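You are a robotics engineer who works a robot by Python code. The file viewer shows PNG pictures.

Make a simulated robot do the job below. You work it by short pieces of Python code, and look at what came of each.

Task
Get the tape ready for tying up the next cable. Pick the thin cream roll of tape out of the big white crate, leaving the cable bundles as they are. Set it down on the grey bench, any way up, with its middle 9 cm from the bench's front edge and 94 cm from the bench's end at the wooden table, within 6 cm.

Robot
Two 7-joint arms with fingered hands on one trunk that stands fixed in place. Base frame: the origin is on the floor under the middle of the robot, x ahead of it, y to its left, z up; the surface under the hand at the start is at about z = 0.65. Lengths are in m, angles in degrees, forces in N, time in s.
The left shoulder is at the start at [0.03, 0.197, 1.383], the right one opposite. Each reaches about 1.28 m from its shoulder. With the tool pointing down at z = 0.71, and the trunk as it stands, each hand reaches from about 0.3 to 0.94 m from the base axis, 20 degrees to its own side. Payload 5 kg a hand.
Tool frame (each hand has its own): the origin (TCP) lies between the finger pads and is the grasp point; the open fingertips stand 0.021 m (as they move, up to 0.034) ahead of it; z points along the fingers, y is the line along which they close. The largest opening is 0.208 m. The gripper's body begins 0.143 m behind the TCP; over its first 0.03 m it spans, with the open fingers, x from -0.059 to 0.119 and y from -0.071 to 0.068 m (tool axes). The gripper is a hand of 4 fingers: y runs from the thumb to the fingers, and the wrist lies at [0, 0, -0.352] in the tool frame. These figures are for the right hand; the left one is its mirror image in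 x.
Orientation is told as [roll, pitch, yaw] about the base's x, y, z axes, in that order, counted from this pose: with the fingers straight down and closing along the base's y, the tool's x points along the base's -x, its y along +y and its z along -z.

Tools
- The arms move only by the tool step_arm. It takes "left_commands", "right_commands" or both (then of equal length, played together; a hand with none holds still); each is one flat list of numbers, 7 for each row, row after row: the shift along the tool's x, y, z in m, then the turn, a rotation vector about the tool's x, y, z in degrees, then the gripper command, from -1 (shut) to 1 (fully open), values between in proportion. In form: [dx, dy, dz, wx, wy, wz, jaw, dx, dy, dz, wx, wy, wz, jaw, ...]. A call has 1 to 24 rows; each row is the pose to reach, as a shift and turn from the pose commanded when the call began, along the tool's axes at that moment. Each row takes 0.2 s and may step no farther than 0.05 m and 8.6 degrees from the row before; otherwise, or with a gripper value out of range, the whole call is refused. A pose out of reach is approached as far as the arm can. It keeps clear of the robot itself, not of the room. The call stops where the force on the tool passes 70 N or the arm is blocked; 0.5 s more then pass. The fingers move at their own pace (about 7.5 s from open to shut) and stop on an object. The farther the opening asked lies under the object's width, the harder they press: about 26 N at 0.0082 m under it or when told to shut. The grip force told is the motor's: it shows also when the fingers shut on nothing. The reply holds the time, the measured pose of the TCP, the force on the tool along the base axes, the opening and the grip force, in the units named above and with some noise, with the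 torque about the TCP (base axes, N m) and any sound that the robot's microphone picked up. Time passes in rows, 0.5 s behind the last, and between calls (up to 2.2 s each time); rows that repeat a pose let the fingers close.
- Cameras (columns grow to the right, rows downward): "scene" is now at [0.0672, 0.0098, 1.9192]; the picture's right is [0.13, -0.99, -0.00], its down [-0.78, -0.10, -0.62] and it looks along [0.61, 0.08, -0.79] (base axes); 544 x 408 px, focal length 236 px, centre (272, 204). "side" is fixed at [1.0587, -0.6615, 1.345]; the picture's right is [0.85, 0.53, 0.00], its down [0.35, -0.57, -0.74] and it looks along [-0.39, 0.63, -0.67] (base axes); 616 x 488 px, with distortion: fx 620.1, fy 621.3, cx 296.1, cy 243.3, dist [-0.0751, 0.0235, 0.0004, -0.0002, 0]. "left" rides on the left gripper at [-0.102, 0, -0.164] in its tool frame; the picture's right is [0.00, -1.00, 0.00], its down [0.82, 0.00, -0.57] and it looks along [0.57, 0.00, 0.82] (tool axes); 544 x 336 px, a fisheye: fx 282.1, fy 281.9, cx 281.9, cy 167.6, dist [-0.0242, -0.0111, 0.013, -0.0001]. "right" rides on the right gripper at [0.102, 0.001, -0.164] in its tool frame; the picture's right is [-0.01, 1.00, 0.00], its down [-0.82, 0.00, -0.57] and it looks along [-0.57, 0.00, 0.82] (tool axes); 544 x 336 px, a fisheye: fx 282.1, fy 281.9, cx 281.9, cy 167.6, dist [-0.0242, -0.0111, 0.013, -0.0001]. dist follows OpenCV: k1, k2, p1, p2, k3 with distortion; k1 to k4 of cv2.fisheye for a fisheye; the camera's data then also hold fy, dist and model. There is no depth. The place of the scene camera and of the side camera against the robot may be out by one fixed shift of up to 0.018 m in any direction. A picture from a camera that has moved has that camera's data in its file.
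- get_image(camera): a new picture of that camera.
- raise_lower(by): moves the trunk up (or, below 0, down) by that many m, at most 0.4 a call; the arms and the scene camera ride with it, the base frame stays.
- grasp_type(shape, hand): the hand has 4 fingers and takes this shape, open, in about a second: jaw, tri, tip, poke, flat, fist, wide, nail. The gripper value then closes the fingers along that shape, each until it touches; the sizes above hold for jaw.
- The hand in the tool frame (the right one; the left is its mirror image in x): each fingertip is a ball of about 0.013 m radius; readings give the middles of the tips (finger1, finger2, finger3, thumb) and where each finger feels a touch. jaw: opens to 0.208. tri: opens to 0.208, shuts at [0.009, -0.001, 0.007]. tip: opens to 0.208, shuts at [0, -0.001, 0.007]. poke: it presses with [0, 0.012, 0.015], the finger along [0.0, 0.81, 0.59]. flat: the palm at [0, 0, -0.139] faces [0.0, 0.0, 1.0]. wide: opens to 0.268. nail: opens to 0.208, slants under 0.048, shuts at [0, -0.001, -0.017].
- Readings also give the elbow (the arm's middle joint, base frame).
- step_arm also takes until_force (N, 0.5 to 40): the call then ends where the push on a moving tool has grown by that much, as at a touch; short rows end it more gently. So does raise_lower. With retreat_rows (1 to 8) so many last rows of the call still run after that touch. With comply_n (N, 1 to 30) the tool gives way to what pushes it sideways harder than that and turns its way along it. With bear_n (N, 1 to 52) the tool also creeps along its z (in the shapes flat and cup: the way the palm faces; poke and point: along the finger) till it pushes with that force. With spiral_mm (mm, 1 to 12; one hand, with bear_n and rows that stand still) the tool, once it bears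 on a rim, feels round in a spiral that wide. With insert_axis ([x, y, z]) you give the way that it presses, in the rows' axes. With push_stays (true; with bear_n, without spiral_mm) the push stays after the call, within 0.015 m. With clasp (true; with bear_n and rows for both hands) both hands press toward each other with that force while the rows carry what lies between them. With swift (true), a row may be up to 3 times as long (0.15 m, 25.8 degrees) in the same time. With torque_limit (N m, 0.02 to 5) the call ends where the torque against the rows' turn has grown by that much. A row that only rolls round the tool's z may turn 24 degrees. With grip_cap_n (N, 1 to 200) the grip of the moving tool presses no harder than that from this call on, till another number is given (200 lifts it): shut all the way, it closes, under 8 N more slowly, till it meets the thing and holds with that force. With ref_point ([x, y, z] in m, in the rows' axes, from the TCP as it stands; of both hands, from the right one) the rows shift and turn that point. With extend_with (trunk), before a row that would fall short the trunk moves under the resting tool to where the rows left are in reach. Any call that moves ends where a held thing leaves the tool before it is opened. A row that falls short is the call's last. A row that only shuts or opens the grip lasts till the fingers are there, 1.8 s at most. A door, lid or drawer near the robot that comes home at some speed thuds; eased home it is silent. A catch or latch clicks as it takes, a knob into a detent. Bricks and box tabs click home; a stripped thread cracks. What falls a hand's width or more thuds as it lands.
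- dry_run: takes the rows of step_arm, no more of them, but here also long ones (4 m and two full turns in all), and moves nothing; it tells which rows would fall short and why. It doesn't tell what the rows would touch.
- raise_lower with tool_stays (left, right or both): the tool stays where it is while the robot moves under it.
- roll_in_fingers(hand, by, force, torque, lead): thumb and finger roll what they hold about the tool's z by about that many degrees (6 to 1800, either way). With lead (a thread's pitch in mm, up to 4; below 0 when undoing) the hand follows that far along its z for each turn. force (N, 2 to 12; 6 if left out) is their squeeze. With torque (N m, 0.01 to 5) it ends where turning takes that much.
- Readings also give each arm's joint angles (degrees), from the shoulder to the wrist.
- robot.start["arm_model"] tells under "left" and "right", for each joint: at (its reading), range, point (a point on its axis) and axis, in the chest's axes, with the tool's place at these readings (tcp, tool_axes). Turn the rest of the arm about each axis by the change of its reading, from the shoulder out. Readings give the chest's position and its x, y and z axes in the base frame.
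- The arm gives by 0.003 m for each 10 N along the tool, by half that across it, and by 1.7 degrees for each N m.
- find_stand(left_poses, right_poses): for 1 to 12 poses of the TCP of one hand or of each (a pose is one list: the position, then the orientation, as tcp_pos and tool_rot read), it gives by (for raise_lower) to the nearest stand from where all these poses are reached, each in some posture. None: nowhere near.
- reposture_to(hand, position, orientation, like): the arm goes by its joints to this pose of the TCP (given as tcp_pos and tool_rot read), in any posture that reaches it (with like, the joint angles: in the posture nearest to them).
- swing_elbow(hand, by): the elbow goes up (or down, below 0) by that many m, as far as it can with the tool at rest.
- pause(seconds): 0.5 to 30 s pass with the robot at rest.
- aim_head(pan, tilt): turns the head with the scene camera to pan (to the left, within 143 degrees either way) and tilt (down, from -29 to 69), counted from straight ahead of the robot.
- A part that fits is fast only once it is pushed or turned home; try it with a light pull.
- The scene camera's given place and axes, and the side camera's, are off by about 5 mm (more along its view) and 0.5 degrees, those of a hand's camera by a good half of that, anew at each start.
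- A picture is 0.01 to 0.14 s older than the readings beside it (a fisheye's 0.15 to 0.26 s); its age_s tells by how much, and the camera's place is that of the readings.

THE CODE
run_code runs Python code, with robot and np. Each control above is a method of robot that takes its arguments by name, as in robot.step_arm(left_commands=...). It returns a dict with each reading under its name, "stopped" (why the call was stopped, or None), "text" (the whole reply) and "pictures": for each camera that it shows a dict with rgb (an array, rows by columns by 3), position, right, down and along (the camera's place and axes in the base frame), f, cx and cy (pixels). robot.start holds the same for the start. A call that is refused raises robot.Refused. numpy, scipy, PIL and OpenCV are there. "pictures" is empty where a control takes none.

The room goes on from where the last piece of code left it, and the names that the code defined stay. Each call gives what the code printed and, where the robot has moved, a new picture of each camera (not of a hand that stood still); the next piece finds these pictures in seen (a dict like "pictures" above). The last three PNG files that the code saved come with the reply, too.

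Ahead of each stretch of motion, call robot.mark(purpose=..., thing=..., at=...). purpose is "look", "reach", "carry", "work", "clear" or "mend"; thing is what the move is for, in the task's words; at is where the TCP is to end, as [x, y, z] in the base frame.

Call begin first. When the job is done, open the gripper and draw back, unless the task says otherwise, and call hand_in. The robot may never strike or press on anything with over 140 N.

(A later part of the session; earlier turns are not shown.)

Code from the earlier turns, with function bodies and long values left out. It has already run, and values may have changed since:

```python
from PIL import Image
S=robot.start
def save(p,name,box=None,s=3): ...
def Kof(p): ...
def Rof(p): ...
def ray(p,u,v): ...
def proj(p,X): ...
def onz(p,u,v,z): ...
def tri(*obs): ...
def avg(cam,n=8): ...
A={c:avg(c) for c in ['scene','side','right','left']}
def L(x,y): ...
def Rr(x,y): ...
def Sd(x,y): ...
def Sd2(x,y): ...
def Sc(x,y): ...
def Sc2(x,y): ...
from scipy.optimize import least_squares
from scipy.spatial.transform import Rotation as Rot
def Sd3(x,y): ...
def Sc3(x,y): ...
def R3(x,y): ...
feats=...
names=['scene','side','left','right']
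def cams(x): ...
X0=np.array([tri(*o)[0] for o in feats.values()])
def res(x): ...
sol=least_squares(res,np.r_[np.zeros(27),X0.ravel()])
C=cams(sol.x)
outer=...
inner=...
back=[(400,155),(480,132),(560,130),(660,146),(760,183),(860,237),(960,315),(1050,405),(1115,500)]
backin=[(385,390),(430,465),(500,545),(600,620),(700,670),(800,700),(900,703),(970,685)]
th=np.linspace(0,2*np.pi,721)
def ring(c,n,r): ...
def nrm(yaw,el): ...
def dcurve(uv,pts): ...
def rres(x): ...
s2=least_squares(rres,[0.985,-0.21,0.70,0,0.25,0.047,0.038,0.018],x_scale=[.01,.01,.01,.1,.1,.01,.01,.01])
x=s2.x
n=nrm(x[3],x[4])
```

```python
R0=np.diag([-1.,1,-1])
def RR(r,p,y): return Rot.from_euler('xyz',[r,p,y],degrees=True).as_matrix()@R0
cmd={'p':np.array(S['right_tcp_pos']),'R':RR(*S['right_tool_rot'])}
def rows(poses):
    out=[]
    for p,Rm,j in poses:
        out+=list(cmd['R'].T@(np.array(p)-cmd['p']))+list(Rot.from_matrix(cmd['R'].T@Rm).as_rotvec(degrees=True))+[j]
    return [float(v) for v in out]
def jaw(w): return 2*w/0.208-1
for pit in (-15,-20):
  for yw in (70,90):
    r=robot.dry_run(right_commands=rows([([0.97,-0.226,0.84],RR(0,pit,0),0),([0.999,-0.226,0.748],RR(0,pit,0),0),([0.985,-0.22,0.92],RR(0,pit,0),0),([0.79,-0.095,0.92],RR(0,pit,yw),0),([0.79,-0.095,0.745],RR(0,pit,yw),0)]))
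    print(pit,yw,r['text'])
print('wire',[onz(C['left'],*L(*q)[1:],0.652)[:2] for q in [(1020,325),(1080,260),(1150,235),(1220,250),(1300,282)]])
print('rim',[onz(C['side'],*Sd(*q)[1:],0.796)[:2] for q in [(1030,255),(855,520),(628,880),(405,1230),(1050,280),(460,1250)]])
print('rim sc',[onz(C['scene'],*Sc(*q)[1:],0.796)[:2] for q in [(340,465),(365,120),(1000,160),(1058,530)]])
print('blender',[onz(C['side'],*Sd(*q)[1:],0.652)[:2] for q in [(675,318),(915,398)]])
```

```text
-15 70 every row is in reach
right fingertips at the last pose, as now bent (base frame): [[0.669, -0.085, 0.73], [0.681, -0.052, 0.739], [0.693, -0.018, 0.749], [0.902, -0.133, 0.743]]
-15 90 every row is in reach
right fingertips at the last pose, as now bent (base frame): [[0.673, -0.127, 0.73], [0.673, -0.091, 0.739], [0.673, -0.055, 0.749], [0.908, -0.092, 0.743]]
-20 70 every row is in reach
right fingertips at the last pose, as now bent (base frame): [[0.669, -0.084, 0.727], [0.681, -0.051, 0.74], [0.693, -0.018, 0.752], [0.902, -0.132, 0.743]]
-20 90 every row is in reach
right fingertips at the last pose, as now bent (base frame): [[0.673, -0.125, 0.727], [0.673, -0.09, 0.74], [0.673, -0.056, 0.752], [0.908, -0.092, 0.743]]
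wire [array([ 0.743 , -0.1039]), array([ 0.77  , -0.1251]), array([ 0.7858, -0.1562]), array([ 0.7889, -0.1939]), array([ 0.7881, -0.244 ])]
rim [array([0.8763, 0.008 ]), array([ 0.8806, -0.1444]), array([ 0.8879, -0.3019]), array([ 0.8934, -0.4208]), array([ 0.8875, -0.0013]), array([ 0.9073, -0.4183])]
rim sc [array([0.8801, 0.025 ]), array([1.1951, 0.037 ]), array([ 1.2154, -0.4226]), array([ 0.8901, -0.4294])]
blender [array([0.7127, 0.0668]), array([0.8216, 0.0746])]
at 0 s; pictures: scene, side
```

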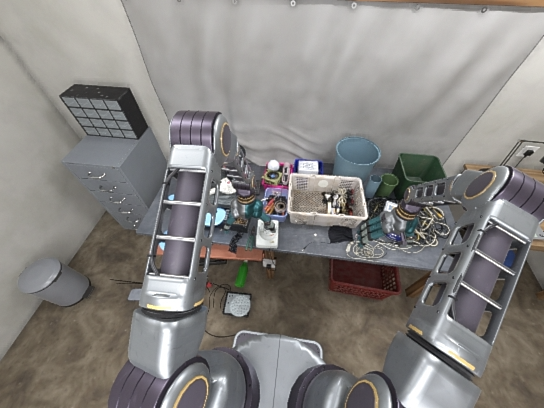

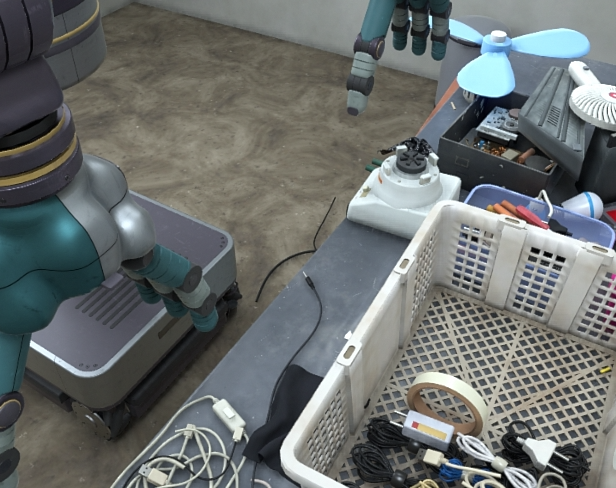

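```python
from scipy.spatial.transform import Slerp
from math import comb
def bez(ctrl,t):
    n=len(ctrl)-1; return sum(comb(n,i)*t**i*(1-t)**(n-i)*np.array(c,float) for i,c in enumerate(ctrl))
def sm(t): t=np.clip(t,0,1); return t*t*(3-2*t)
def path(ctrl,R1,j,n,rs=(0,1)):
    sl=Slerp([0,1],Rot.from_matrix([cmd['R'],R1]))
    return [(bez([cmd['p']]+ctrl,sm(t)),sl(sm((t-rs[0])/(rs[1]-rs[0]))).as_matrix(),j) for t in np.arange(1,n+1)/n]
def go(poses,**kw):
    r=robot.step_arm(right_commands=rows(poses),**kw)
    if r['stopped']: cmd['p']=np.array(r['right_tcp_pos']);cmd['R']=RR(*r['right_tool_rot'])
    else: cmd['p']=np.array(poses[-1][0]);cmd['R']=poses[-1][1]
    print('\n'.join(l for l in r['text'].split('\n') if not l.startswith('left')));print('stopped',r['stopped']);return r
pre=[0.982,-0.226,0.805]
robot.mark(purpose='reach',thing='thin cream roll of tape',at=[0.999,-0.226,0.748])
r=robot.grasp_type(shape='tip',hand='right');print(r['right_fingertips'],r['right_tcp_pos'])
ps=path([[0.80,-0.38,0.91],[0.965,-0.226,0.92],pre],RR(0,-15,0),jaw(0.055),22)
for p in ps: print(p[0])
r=go(ps)
```

```text
[[0.0374, 0.1621, -0.018], [0.0003, 0.1156, 0.0089], [-0.0372, 0.1623, -0.0185], [0.0012, -0.1196, 0.0062]] [0.722, -0.4761, 0.8508]
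[ 0.7235 -0.4743  0.852 ]
[ 0.7277 -0.4692  0.8549]
[ 0.7346 -0.461   0.8595]
[ 0.7443 -0.4497  0.8652]
[ 0.7568 -0.4356  0.8715]
[ 0.772  -0.4189  0.8779]
[ 0.7898 -0.4     0.8839]
[ 0.8096 -0.3795  0.8888]
[ 0.8308 -0.358   0.8923]
[ 0.8529 -0.3362  0.8939]
[ 0.8749 -0.315   0.8932]
[ 0.8961 -0.2951  0.8902]
[ 0.9156 -0.2773  0.8847]
[ 0.933  -0.262   0.8769]
[ 0.9476 -0.2495  0.8671]
[ 0.9593 -0.2401  0.8559]
[ 0.9682 -0.2335  0.8441]
[ 0.9743 -0.2294  0.8323]
[ 0.9783 -0.2272  0.8215]
[ 0.9806 -0.2262  0.8128]
[ 0.9817 -0.226   0.8071]
[ 0.982 -0.226  0.805]
time_s: 6.4
right_tcp_pos: [0.9802, -0.2232, 0.8092]
right_tool_rot: [0.0, -15.0, 0.2]
right_wrist_force: [-0.1, 1.0, -0.3]
right_wrist_torque: [-0.02, -0.01, 0.02]
right_width: 0.0559
right_gripper_force: 0.0
right_shape: tip
right_fingertips: [[0.037, 0.1636, -0.019], [0.0005, 0.0405, 0.0083], [-0.0369, 0.1642, -0.0191], [0.0, -0.0428, 0.0062]]
right_joint angles: [5.3, 82.2, -4.5, 44.4, -22.0, 37.8, -82.5]
right_elbow: [0.5064, -0.2498, 1.3897]
right joints allow a turn about the tool's z of: [280.0, -100.0]
trunk travel left (down, up): [-0.236, 0.254]
chest position: [0.0067, 0.0012, 1.3818]
chest axes: [[1.0, 0.0, -0.0052], [0.0, 1.0, 0.0001], [0.0052, -0.0001, 1.0]]
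head pan, tilt: [7.7, 51.8]
stopped None
at 6 s; pictures: scene, right, side
```

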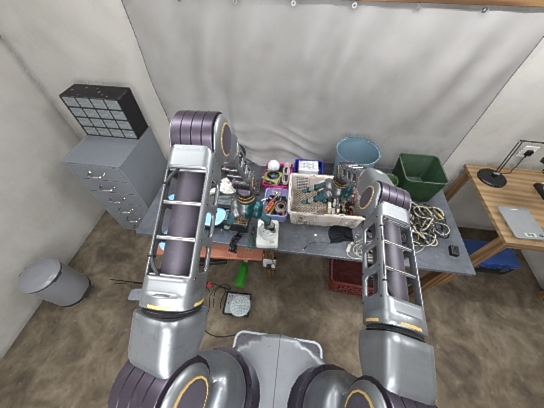

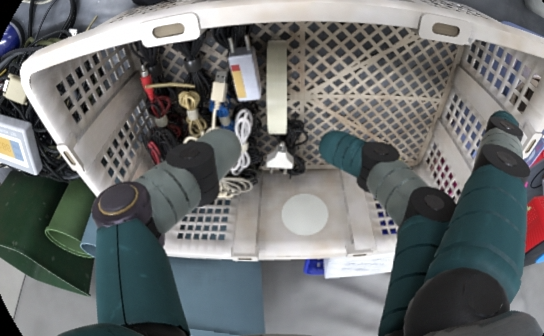

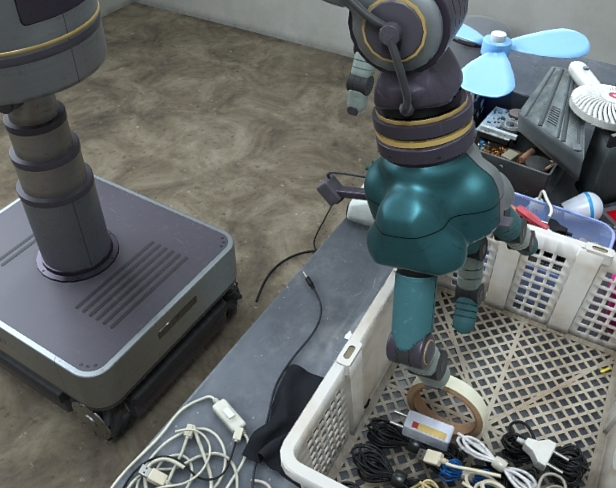

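```python
from PIL import ImageDraw
B={c:avg(c,6) for c in ['scene','side','right']}
rr=robot.get_image(camera='right');print(rr['text'][:900])
print(B['right']['position'],B['right']['along'])
def over(p,cam,name,box,s,curves=[],pts=[]):
    im=Image.fromarray(p['rgb'].astype(np.uint8)).crop(box);im=im.resize((im.width*s,im.height*s),Image.LANCZOS);d=ImageDraw.Draw(im)
    for c in curves:
        uv=(proj(cam,c)+.5-box[:2])*s; d.line([tuple(q) for q in uv],fill=(255,0,0),width=1)
    for X in pts:
        u,v=(proj(cam,X)[0]+.5-box[:2])*s; rad=0.013/np.linalg.norm(X-cam['position'])*cam['f']*s
        d.ellipse([u-rad,v-rad,u+rad,v+rad],outline=(255,255,0))
    im.save(name)
def tips(r): return np.array(r['right_tcp_pos'])+np.array(r['right_fingertips'])@RR(*r['right_tool_rot']).T
def rings(x):
    n=nrm(x[3],x[4]);return [ring(x[:3]+s*n*x[7]/2,n,x[5]) for s in(-1,1)]
T=tips(rr if 'right_tcp_pos' in rr else r);print(T)
over(B['right'],B['right'],'a.png',(130,0,480,200),4,rings(x),T)
over(B['side'],C['side'],'b.png',(370,200,560,460),5,rings(x),T)
save(B['scene'],'c.png',(400,170,520,290),8)
```

```text
taken
[ 0.8408 -0.2233  0.9419] [ 0.7655  0.0013 -0.6434]
[[ 0.939  -0.0597  0.818 ]
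 [ 0.9817 -0.1827  0.8011]
 [ 1.0103 -0.0589  0.8372]
 [ 0.982  -0.266   0.8032]]
at 6 s; pictures: a.png, b.png, c.png
```

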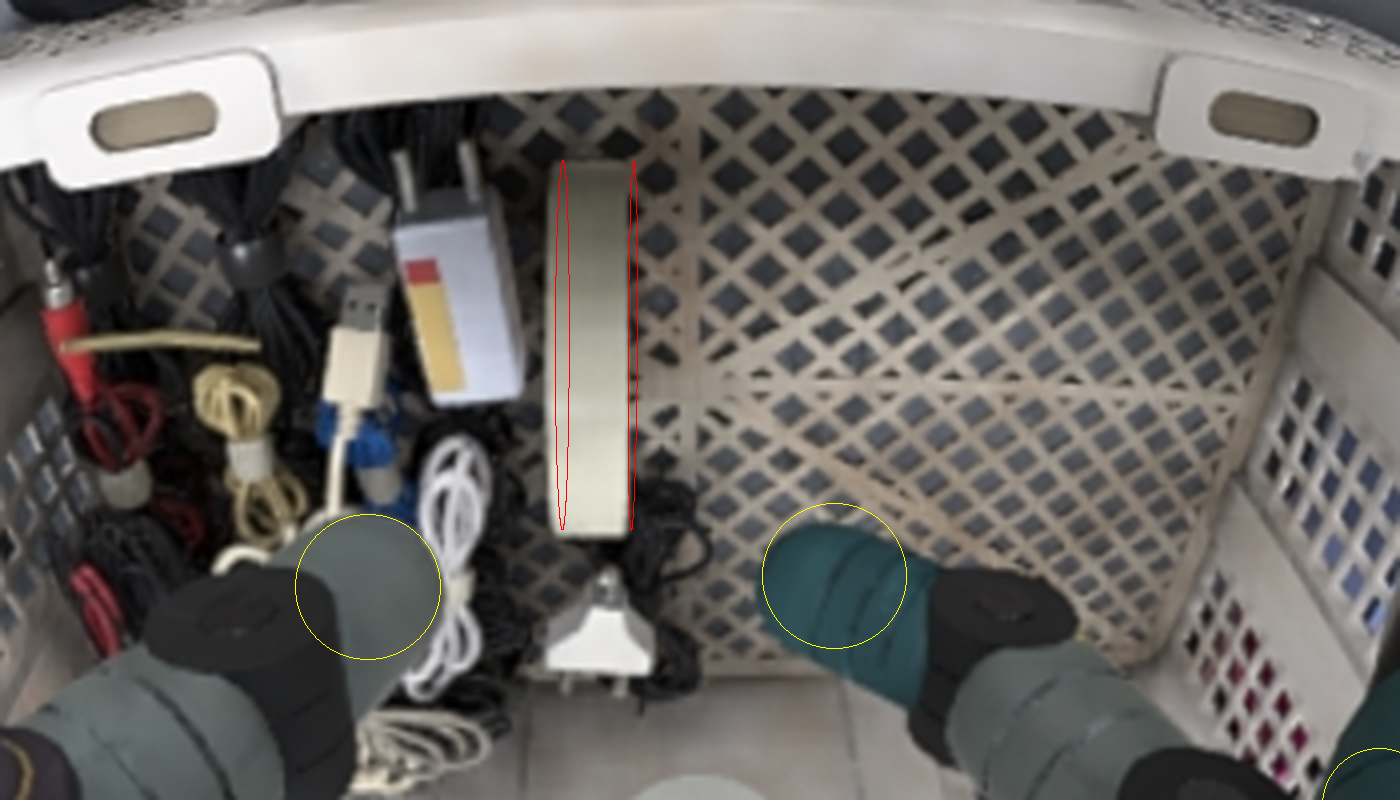

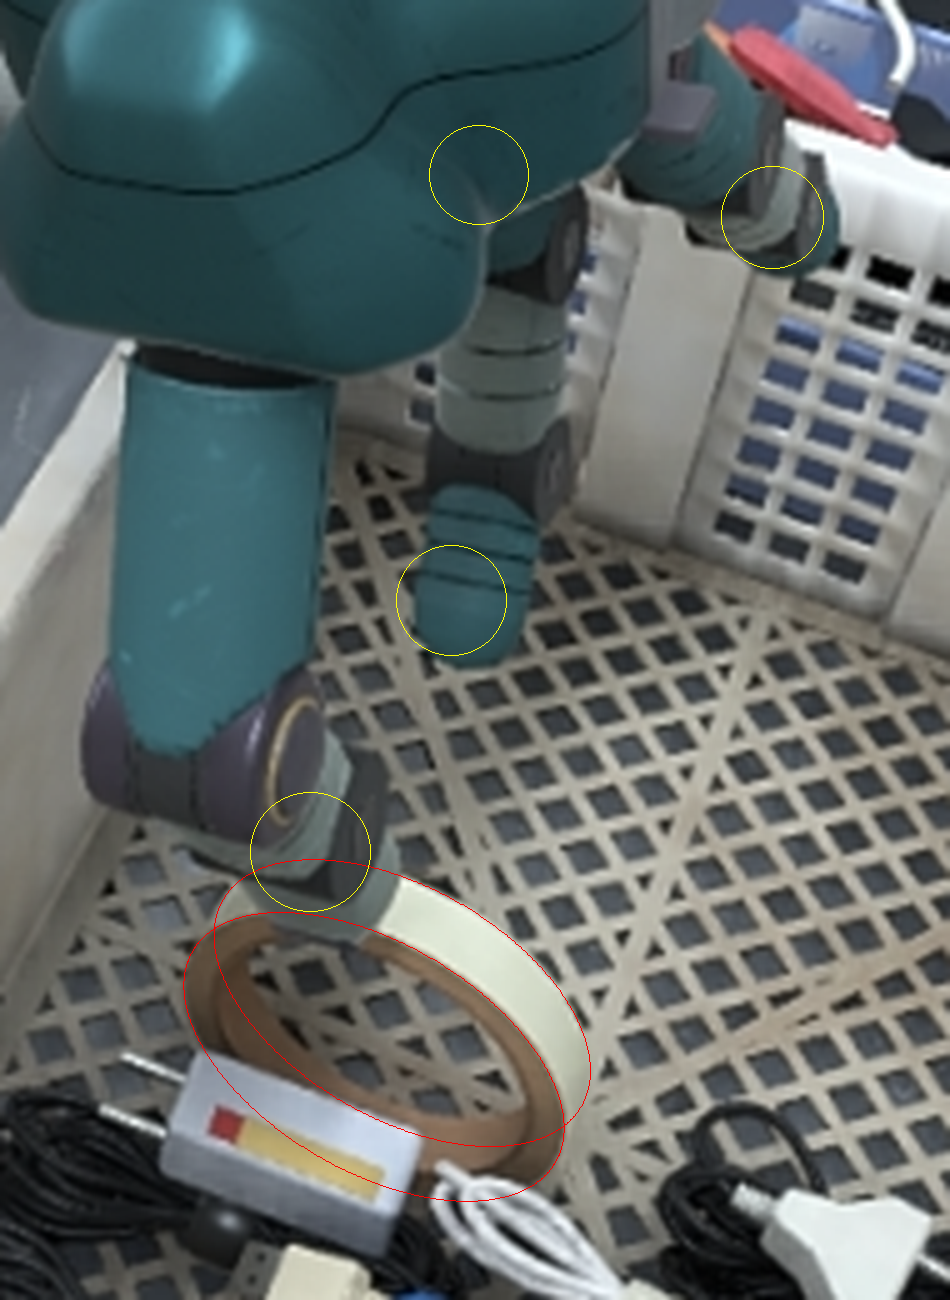

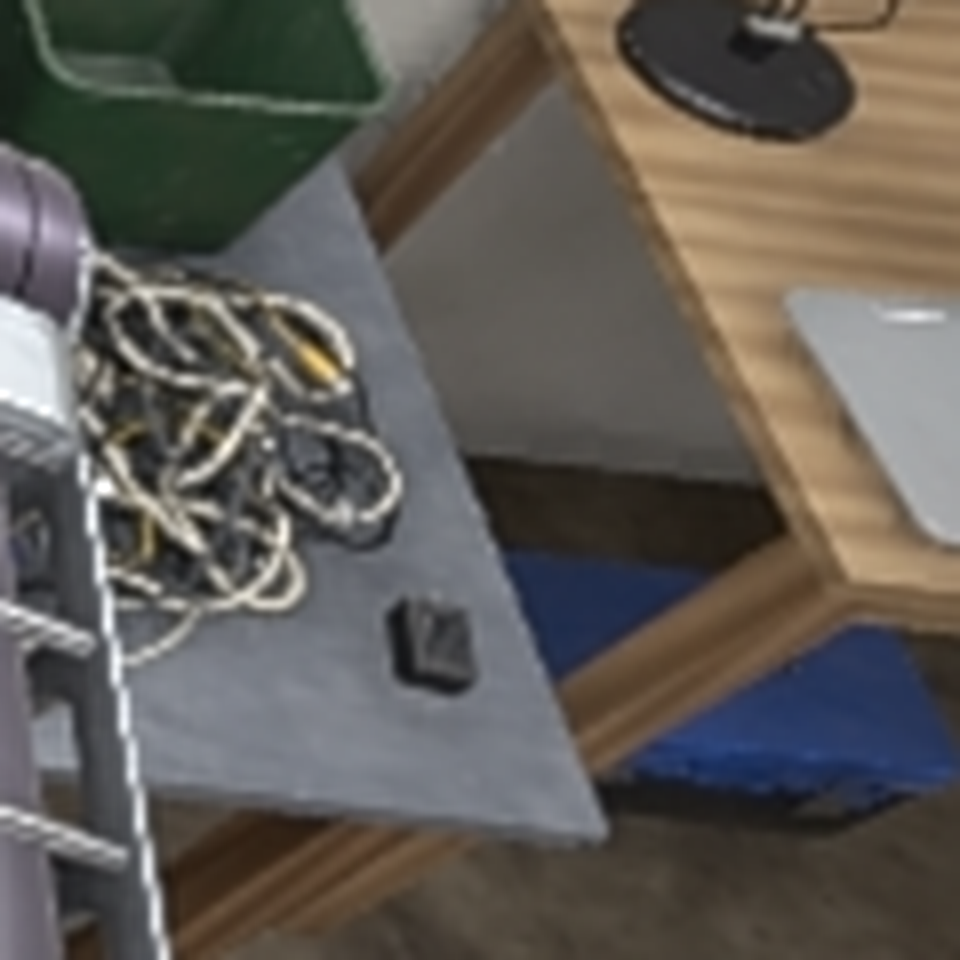

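```python
pp=[robot.get_image(camera='right') for i in range(5)]
print(pp[0].keys());print(np.array([q['pictures']['right']['position'] for q in pp]), seen['right']['position'], r['pictures']['right']['position'] if r['pictures'] else None)
A['r2']=dict(B['right'],name='r2')
def Q(x,y): return (A['r2'],130+x/4-.5,y/4-.5)
def Sb(x,y): return (A['side'],370+x/5-.5,200+y/5-.5)
f2={'tab1':[Sd(897,495),Q(1264,118)],'tab2':[Sd(677,850),Q(154,122)],
'red':[Sd3(335,714),Q(421,271)],'pin1':[Sd3(103,564),Q(467,143)],'pin2':[Sd3(55,681),Q(400,154)],
'usb2':[Sd2(537,672),Q(353,365)],'yl':[Sd3(672,850),Q(449,390)],'tie':[Sd2(797,703),Q(455,590)],'blk':[Sd2(395,762),Q(250,260)]}
for k,o in f2.items(): print(k,tri((C['side'],)+o[0][1:],o[1]))
print('corner',onz(C['scene'],400+606/8-.5,170+836/8-.5,0.651),onz(C['scene'],400+345/8-.5,170+165/8-.5,0.651))
save(B['right'],'a.png',(200,30,380,190),7)
save(B['side'],'b.png',(380,290,500,410),9)
```

```text
dict_keys(['stopped', 'text', 'taken', 'pictures'])
[[ 0.8408 -0.2233  0.9419]
 [ 0.8408 -0.2233  0.9419]
 [ 0.8408 -0.2233  0.9419]
 [ 0.8408 -0.2233  0.9419]
 [ 0.8408 -0.2233  0.9419]] [ 0.8408 -0.2233  0.9419] None
tab1 (array([ 0.8873, -0.1272,  0.7965]), [0.000469584397827087, 0.0004695843978270981])
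tab2 (array([ 0.8942, -0.2865,  0.7963]), [0.00032145860383386935, 0.0003214586038337601])
red (array([ 0.9788, -0.2686,  0.6971]), [0.0009135948999781709, 0.0009135948999783085])
pin1 (array([ 0.9482, -0.2567,  0.6855]), [2.9253364202714935e-05, 2.9253364202598173e-05])
pin2 (array([ 0.9501, -0.2732,  0.686 ]), [0.00013136993343566147, 0.0001313699334356555])
usb2 (array([ 1.012 , -0.291 ,  0.6905]), [0.0019865678365506337, 0.001986567836550126])
yl (array([ 1.0159, -0.2649,  0.6971]), [0.0007792844266383039, 0.0007792844266382755])
tie (array([ 1.0806, -0.2697,  0.7071]), [0.0009264785097792371, 0.0009264785097790977])
blk (array([ 0.9876, -0.3232,  0.6671]), [0.0002361281588225312, 0.00023612815882273337])
corner [ 0.7003 -1.0315  0.651 ] [ 1.3132 -1.0375  0.651 ]
at 6 s; pictures: a.png, b.png
```

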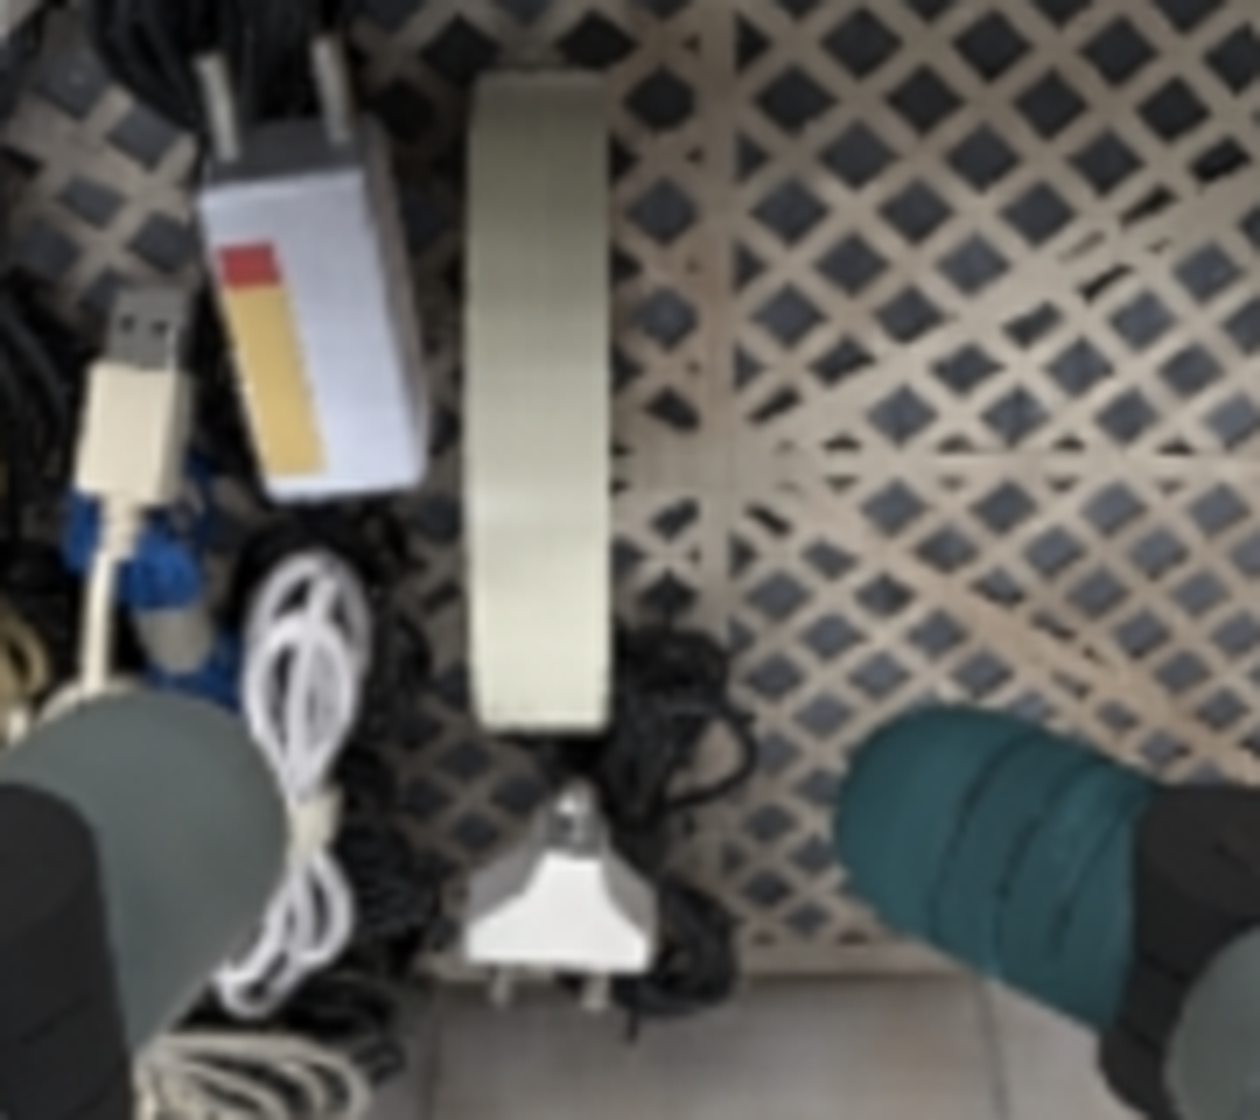

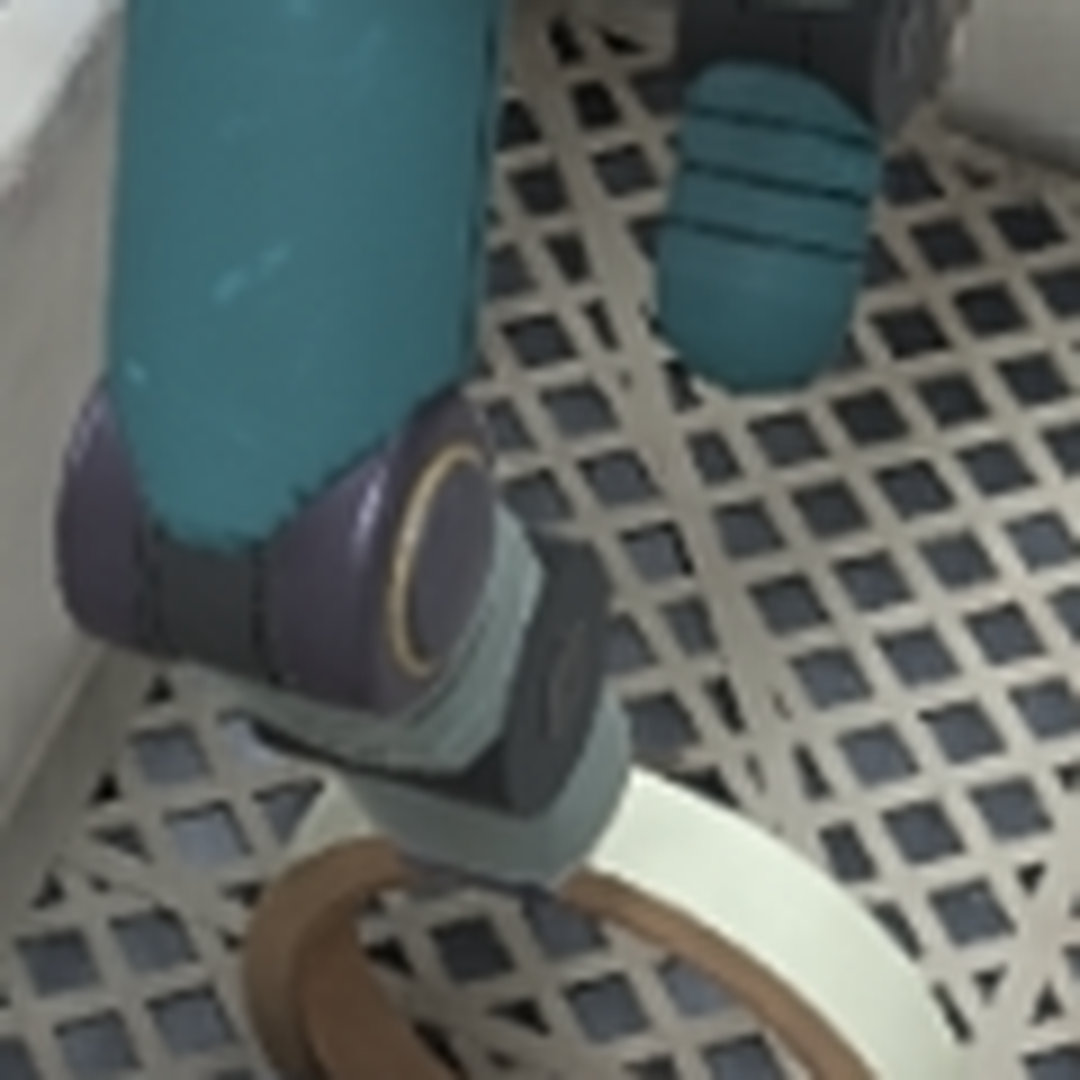

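```python
def Q2(x,y): return (A['r2'],200+x/7-.5,30+y/7-.5)
print('finger2',tri(Q2(950,820),(C['side'],380+760/9-.5,290+290/9-.5)))
def rres2(x):
    r=list(rres(x)[:-2]); a,b=[proj(A['r2'],c) for c in rings(x)]
    r+=[3*(a[:,1].min()-Q2(0,72)[2]),3*(a[:,1].max()-Q2(0,730)[2]),3*(a[:,0].min()-Q2(464,0)[1]),3*(b[:,0].max()-Q2(610,0)[1])]
    return np.array(r)
s3=least_squares(rres2,x,x_scale=[.01,.01,.01,.1,.1,.01,.01,.01]);x2=s3.x;print(s3.cost,x2,np.degrees(x2[3:5]),s3.fun[-4:])
off=RR(*S['right_tool_rot']).T@(A['right']['position']-np.array(S['right_tcp_pos']));print(off, 'tcp now',B['right']['position']-RR(0,-15,0.1)@off)
```

```text
finger2 (array([ 0.9866, -0.1835,  0.8003]), [0.0008588876501016034, 0.0008588876501013849])
3.1564612912291437 [ 1.0011 -0.2272  0.6995 -0.0056  0.0172  0.0485  0.0392  0.0173] [-0.3221  0.9883] [ 0.7329 -0.1159  0.402  -0.0006]
[ 0.1022  0.0011 -0.1654] tcp now [ 0.9823 -0.2242  0.8086]
at 6 s; pictures: none, as the robot has not moved
```

```python
cmd['p']=np.array([0.9823,-0.2242,0.8086])
g=[0.998,-0.227,0.7495]
robot.mark(purpose='reach',thing='thin cream roll of tape',at=g)
r=go(path([g],cmd['R'],jaw(0.038),7))
B={c:avg(c,5) for c in ['side','right']}
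print('tcp',B['right']['position']-cmd['R']@off)
T=tips(r)
over(B['right'],B['right'],'a.png',(180,20,400,220),5,rings(x2),T)
over(B['side'],C['side'],'b.png',(380,300,520,460),7,rings(x2),T)
```

```text
time_s: 8.5
right_tcp_pos: [0.9976, -0.2256, 0.7486]
right_tool_rot: [0.2, -14.9, 0.2]
right_wrist_force: [0.6, 0.3, 1.3]
right_wrist_torque: [0.03, 0.02, -0.01]
right_width: 0.0379
right_gripper_force: 0.0
right_shape: tip
right_fingertips: [[0.0374, 0.1632, -0.0205], [0.0002, 0.032, 0.0076], [-0.037, 0.164, -0.0203], [0.0001, -0.0342, 0.006]]
right_joint angles: [7.9, 95.7, -2.2, 22.4, -21.0, 45.7, -87.5]
right_elbow: [0.4956, -0.2271, 1.2771]
right joints allow a turn about the tool's z of: [270.0, -90.0]
trunk travel left (down, up): [-0.236, 0.254]
chest position: [0.0068, 0.0012, 1.3817]
chest axes: [[1.0, 0.0, -0.0053], [0.0, 1.0, 0.0001], [0.0053, -0.0001, 1.0]]
head pan, tilt: [7.7, 51.8]
stopped None
tcp [ 0.9977 -0.2277  0.748 ]
at 9 s; pictures: scene, right, side, a.png, b.png
```

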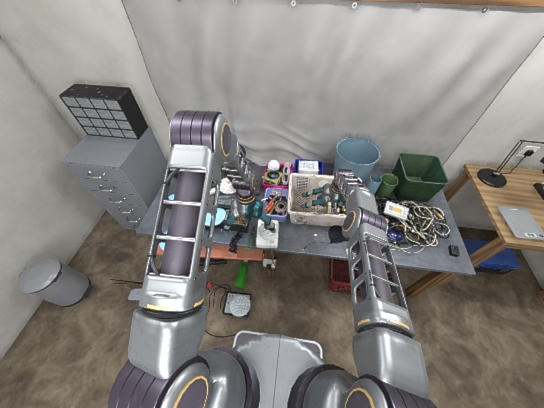

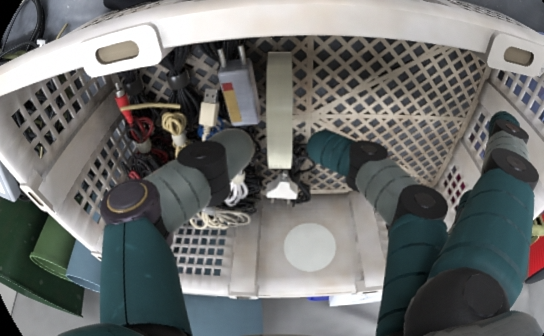

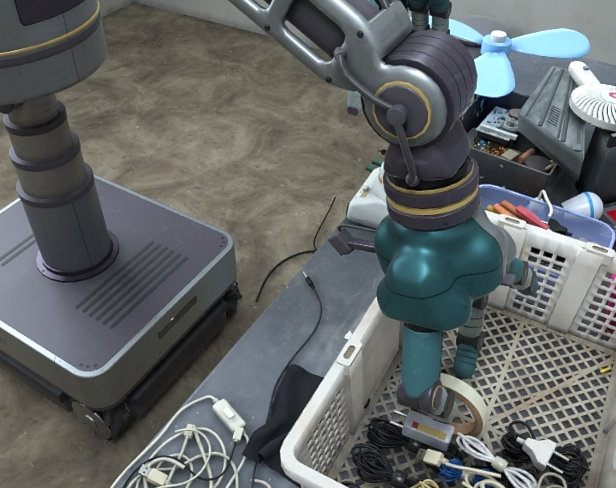

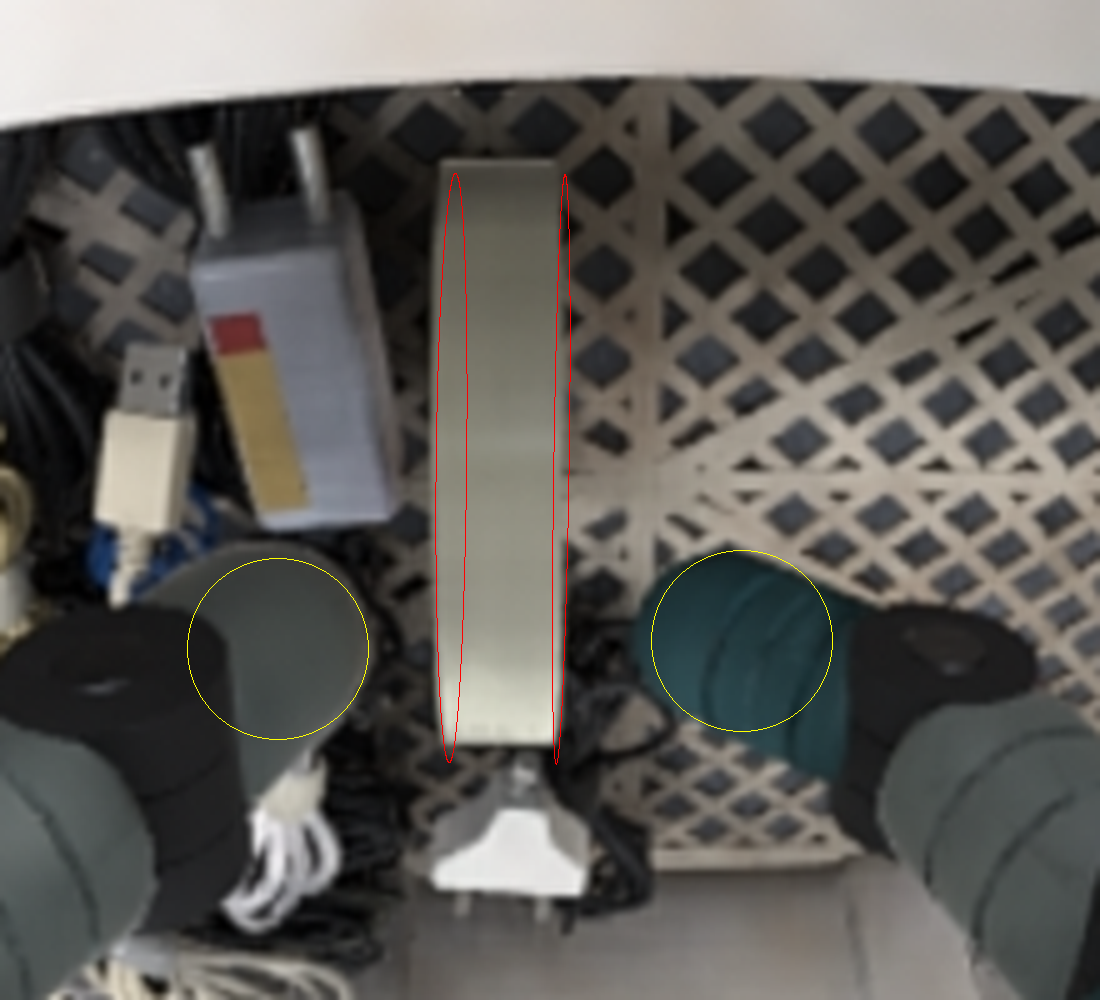

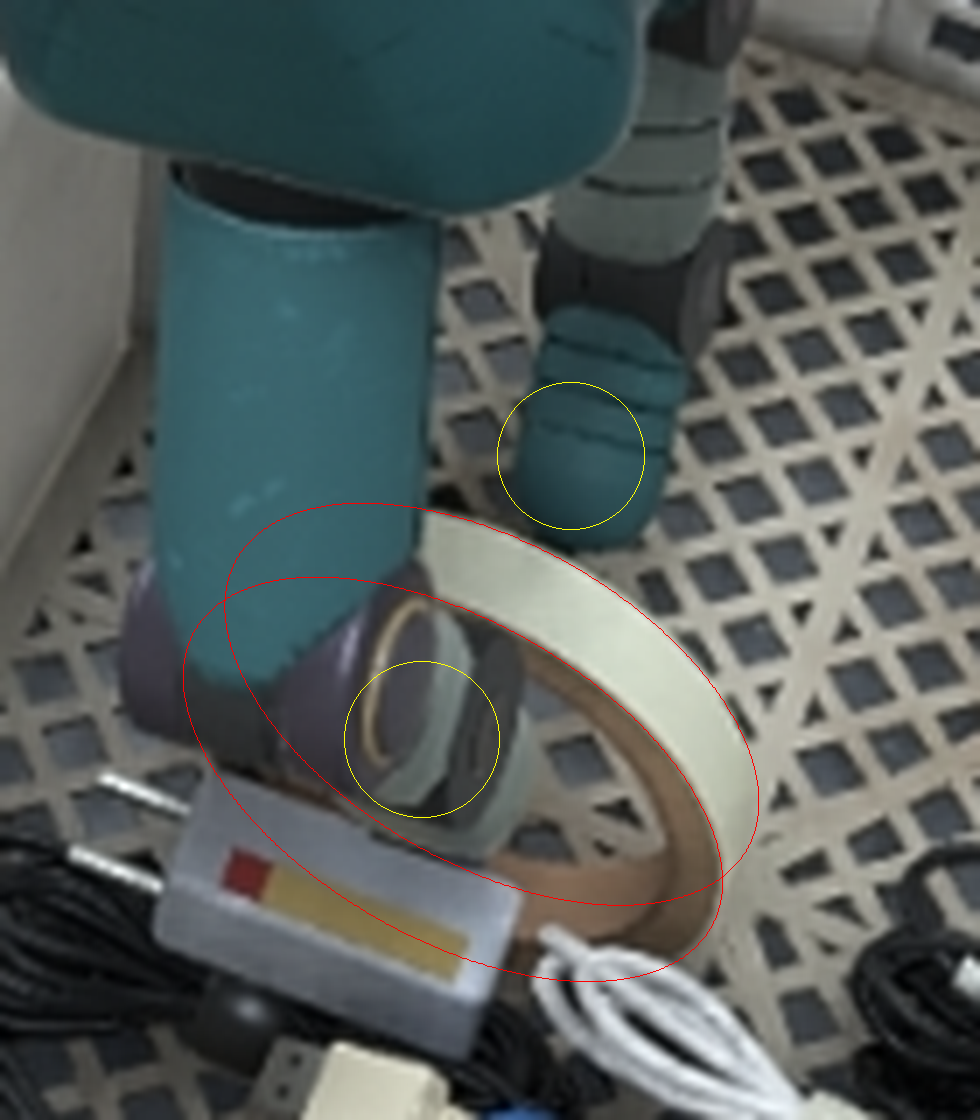

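```python
r=go([(cmd['p'],cmd['R'],-1)],grip_cap_n=12)
```

```text
time_s: 10.6
right_tcp_pos: [0.998, -0.2257, 0.7488]
right_tool_rot: [0.2, -14.9, 0.2]
right_wrist_force: [0.1, 0.4, -0.2]
right_mean force: [0.04, -0.05, 0.16]
right_wrist_torque: [-0.02, 0.02, 0.02]
right_width: 0.0143
right_gripper_force: 12.5
right_shape: tip
right_fingertips: [[0.0374, 0.1385, -0.0011], [-0.0002, 0.0191, 0.0078], [-0.0371, 0.1379, -0.0003], [0.0001, -0.0211, 0.0043]]
right_touch: [-, [-0.0008, 0.0086, 0.0076], -, [0.0, -0.009, 0.0052]]
right_joint angles: [7.9, 95.7, -2.2, 22.4, -21.0, 45.6, -87.5]
right_elbow: [0.4956, -0.2271, 1.2771]
right joints allow a turn about the tool's z of: [270.0, -90.0]
trunk travel left (down, up): [-0.236, 0.254]
chest position: [0.007, 0.0012, 1.3817]
chest axes: [[1.0, 0.0, -0.0054], [0.0, 1.0, 0.0001], [0.0054, -0.0001, 1.0]]
head pan, tilt: [7.7, 51.8]
stopped None
at 11 s; pictures: scene, right, side
```

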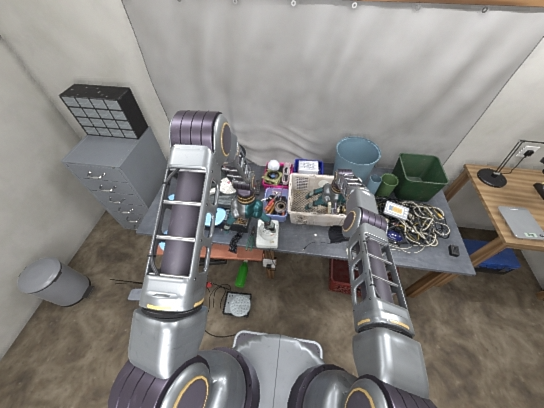

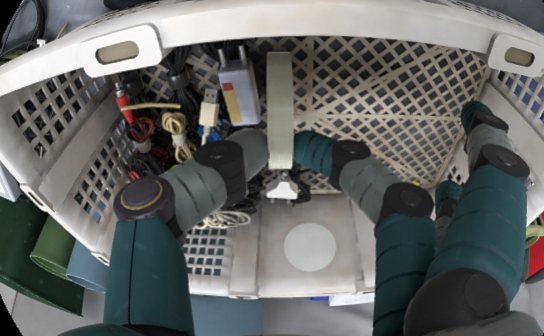

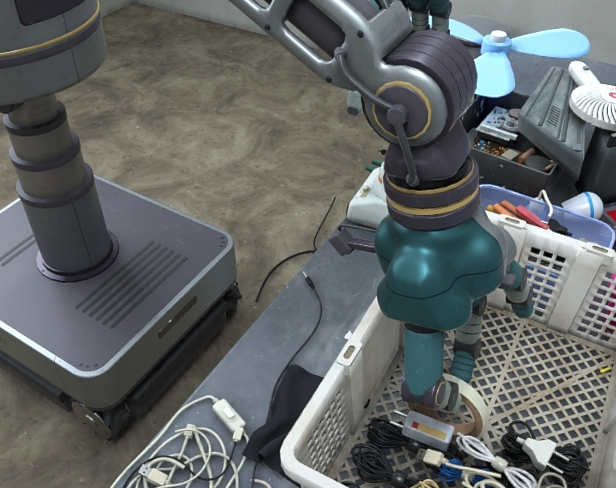

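```python
G={c:avg(c,4) for c in ['side','right']}
def toolpt(p,u,v,xt,Rm):
    o,d=ray(p,u,v); d=Rm.T@d; return off+d*(xt-off[0])/d[0]
for nm,q in [('knuckle out',(113,208)),('knuckle low',(122,185)),('ip',(195,150)),('mid',(165,165))]: print(nm,toolpt(G['right'],*q,0.015,cmd['R']),toolpt(G['right'],*q,0.005,cmd['R']))
print('open 55',toolpt(G['right'],92,210,0.015,cmd['R']),toolpt(G['right'],102,188,0.015,cmd['R']))
tg=np.array([0.785,-0.093,0.775])
ps=path([[1.0,-0.222,0.93],[1.0,-0.21,1.0],[0.80,-0.10,1.03],[0.775,-0.093,0.93],tg],RR(0,-15,85),-1,24,rs=(0.22,0.95))
rim=np.array([[xx+(-yy)*0.04,yy,0.80] for yy in np.linspace(-0.42,0.02,100) for xx in (0.874,0.885,0.897)])
prev=(cmd['p'],cmd['R'])
rl=(np.vstack(rings(x2))[::10]-cmd['p'])@cmd['R']
for p,Rm,j in ps:
    W=p+rl@Rm.T; F=p+np.array([[.037,.14,0],[-.037,.14,0]])@Rm.T
    print(p,'step %.3f %.1f'%(np.linalg.norm(p-prev[0]),np.degrees(Rot.from_matrix(prev[1].T@Rm).magnitude())),'ring %.3f idle %.3f'%(np.linalg.norm(W[:,None]-rim,axis=2).min(),np.linalg.norm(F[:,None]-rim,axis=2).min()-.013));prev=(p,Rm)
print(robot.dry_run(right_commands=rows(ps))['text'])
```

```text
knuckle out [ 0.015  -0.0851 -0.0754] [ 0.005  -0.095  -0.0651]
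knuckle low [ 0.015  -0.0887 -0.0563] [ 0.005  -0.099  -0.0438]
ip [ 0.015  -0.0529 -0.0201] [ 0.005  -0.0591 -0.0034]
mid [ 0.015  -0.0677 -0.0366] [ 0.005  -0.0755 -0.0218]
open 55 [ 0.015  -0.0984 -0.0782] [ 0.015  -0.1019 -0.0596]
[ 0.998  -0.2269  0.754 ] step 0.005 0.0 ring 0.086 idle 0.070
[ 0.9982 -0.2265  0.7668] step 0.013 0.0 ring 0.078 idle 0.062
[ 0.9982 -0.2257  0.7863] step 0.019 0.0 ring 0.066 idle 0.053
[ 0.9979 -0.2244  0.8106] step 0.024 0.0 ring 0.054 idle 0.049
[ 0.9965 -0.2223  0.8377] step 0.027 0.0 ring 0.046 idle 0.054
[ 0.9931 -0.2187  0.8658] step 0.029 0.4 ring 0.043 idle 0.066
[ 0.9867 -0.2134  0.8931] step 0.029 1.9 ring 0.046 idle 0.082
[ 0.9764 -0.2059  0.9182] step 0.028 3.2 ring 0.052 idle 0.099
[ 0.9617 -0.196   0.9398] step 0.028 4.4 ring 0.059 idle 0.117
[ 0.9427 -0.1841  0.9565] step 0.028 5.3 ring 0.065 idle 0.134
[ 0.9202 -0.1705  0.9677] step 0.029 6.1 ring 0.071 idle 0.150
[ 0.8956 -0.1561  0.9726] step 0.029 6.7 ring 0.074 idle 0.168
[ 0.8705 -0.1419  0.971 ] step 0.029 7.0 ring 0.072 idle 0.176
[ 0.8469 -0.1287  0.9628] step 0.028 7.2 ring 0.067 idle 0.184
[ 0.8262 -0.1174  0.9486] step 0.028 7.2 ring 0.062 idle 0.192
[ 0.8096 -0.1084  0.9292] step 0.027 7.1 ring 0.059 idle 0.200
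[ 0.7975 -0.1019  0.9059] step 0.027 6.7 ring 0.059 idle 0.206
[ 0.7896 -0.0975  0.8803] step 0.027 6.1 ring 0.063 idle 0.209
[ 0.7854 -0.095   0.854 ] step 0.027 5.4 ring 0.068 idle 0.211
[ 0.7837 -0.0937  0.8291] step 0.025 4.4 ring 0.074 idle 0.213
[ 0.7836 -0.0932  0.8072] step 0.022 3.3 ring 0.079 idle 0.214
[ 0.7842 -0.093   0.79  ] step 0.017 2.0 ring 0.082 idle 0.214
[ 0.7848 -0.093   0.7789] step 0.011 0.5 ring 0.085 idle 0.215
[ 0.785 -0.093  0.775] step 0.004 0.0 ring 0.086 idle 0.215
every row is in reach
right fingertips at the last pose, as now bent (base frame): [[0.643, -0.117, 0.766], [0.765, -0.09, 0.767], [0.649, -0.046, 0.785], [0.805, -0.094, 0.77]]
at 11 s; pictures: scene, side
```

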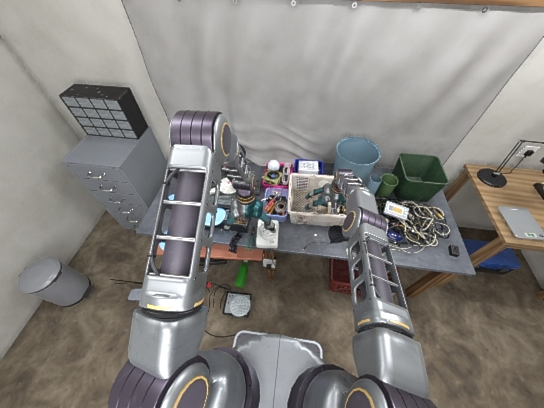

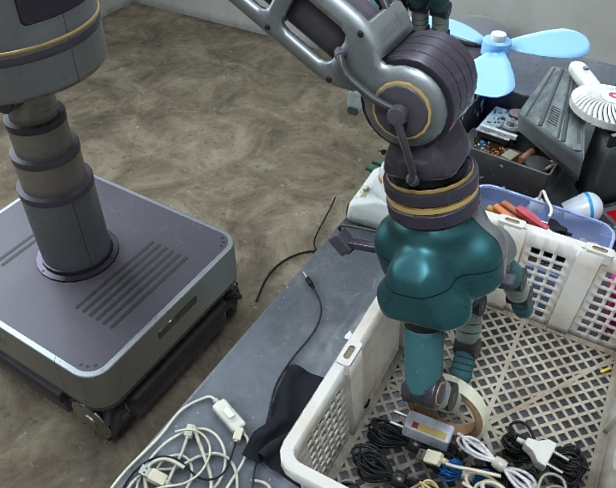

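```python
tg=np.array([0.779,-0.092,0.765])
ps=path([[1.0,-0.222,0.92],[1.0,-0.21,0.98],[0.79,-0.10,1.0],[0.77,-0.092,0.92],tg],RR(0,-15,60),-1,24,rs=(0.22,0.9))
kn=np.array([[a,-0.083,-0.066] for a in(-.017,0,.017)])
cl=[(np.linalg.norm((p+rl@Rm.T)[:,None]-rim,axis=2).min(),np.linalg.norm((p+kn@Rm.T)[:,None]-rim,axis=2).min()-0.018) for p,Rm,j in ps+[(tg-[0,0,.02],ps[-1][1],0)]]
print(np.min(cl,0)); assert np.min(cl,0)[0]>0.03 and np.min(cl,0)[1]>0.008
robot.mark(purpose='carry',thing='thin cream roll of tape',at=[0.779,-0.092,0.746])
r=go(ps)
B={c:avg(c,4) for c in ['side','right','left']}
W=[(c-np.array([0.998,-0.2265,0.7487]))@RR(0,-15,0)@cmd['R'].T+np.array(r['right_tcp_pos']) for c in rings(x2)]
over(B['side'],C['side'],'a.png',(260,160,440,360),5,W)
over(B['left'],B['left'],'b.png',(380,0,544,130),6,W)
```

```text
[0.0414 0.0137]
time_s: 16.0
right_tcp_pos: [0.7781, -0.0917, 0.765]
right_tool_rot: [0.2, -15.1, 59.9]
right_wrist_force: [-0.2, -0.1, -0.7]
right_wrist_torque: [0.02, -0.08, -0.01]
right_width: 0.0143
right_gripper_force: 12.2
right_shape: tip
right_fingertips: [[0.0365, 0.1241, 0.0058], [-0.0002, 0.0191, 0.0078], [-0.0377, 0.1235, 0.0053], [0.0001, -0.0211, 0.0043]]
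right_touch: [-, [0.0002, 0.0076, 0.0068], -, [-0.0007, -0.0097, 0.0053]]
right_joint angles: [12.0, 71.6, 9.2, 82.7, -40.3, 21.9, -124.0]
right_elbow: [0.4888, -0.3219, 1.4564]
right joints allow a turn about the tool's z of: [360.0, -60.0]
trunk travel left (down, up): [-0.236, 0.254]
chest position: [0.0068, -0.0003, 1.3807]
chest axes: [[1.0, -0.0001, -0.0049], [0.0001, 1.0, 0.0001], [0.0049, -0.0001, 1.0]]
head pan, tilt: [7.7, 51.8]
stopped None
at 16 s; pictures: scene, right, side, a.png, b.png
```

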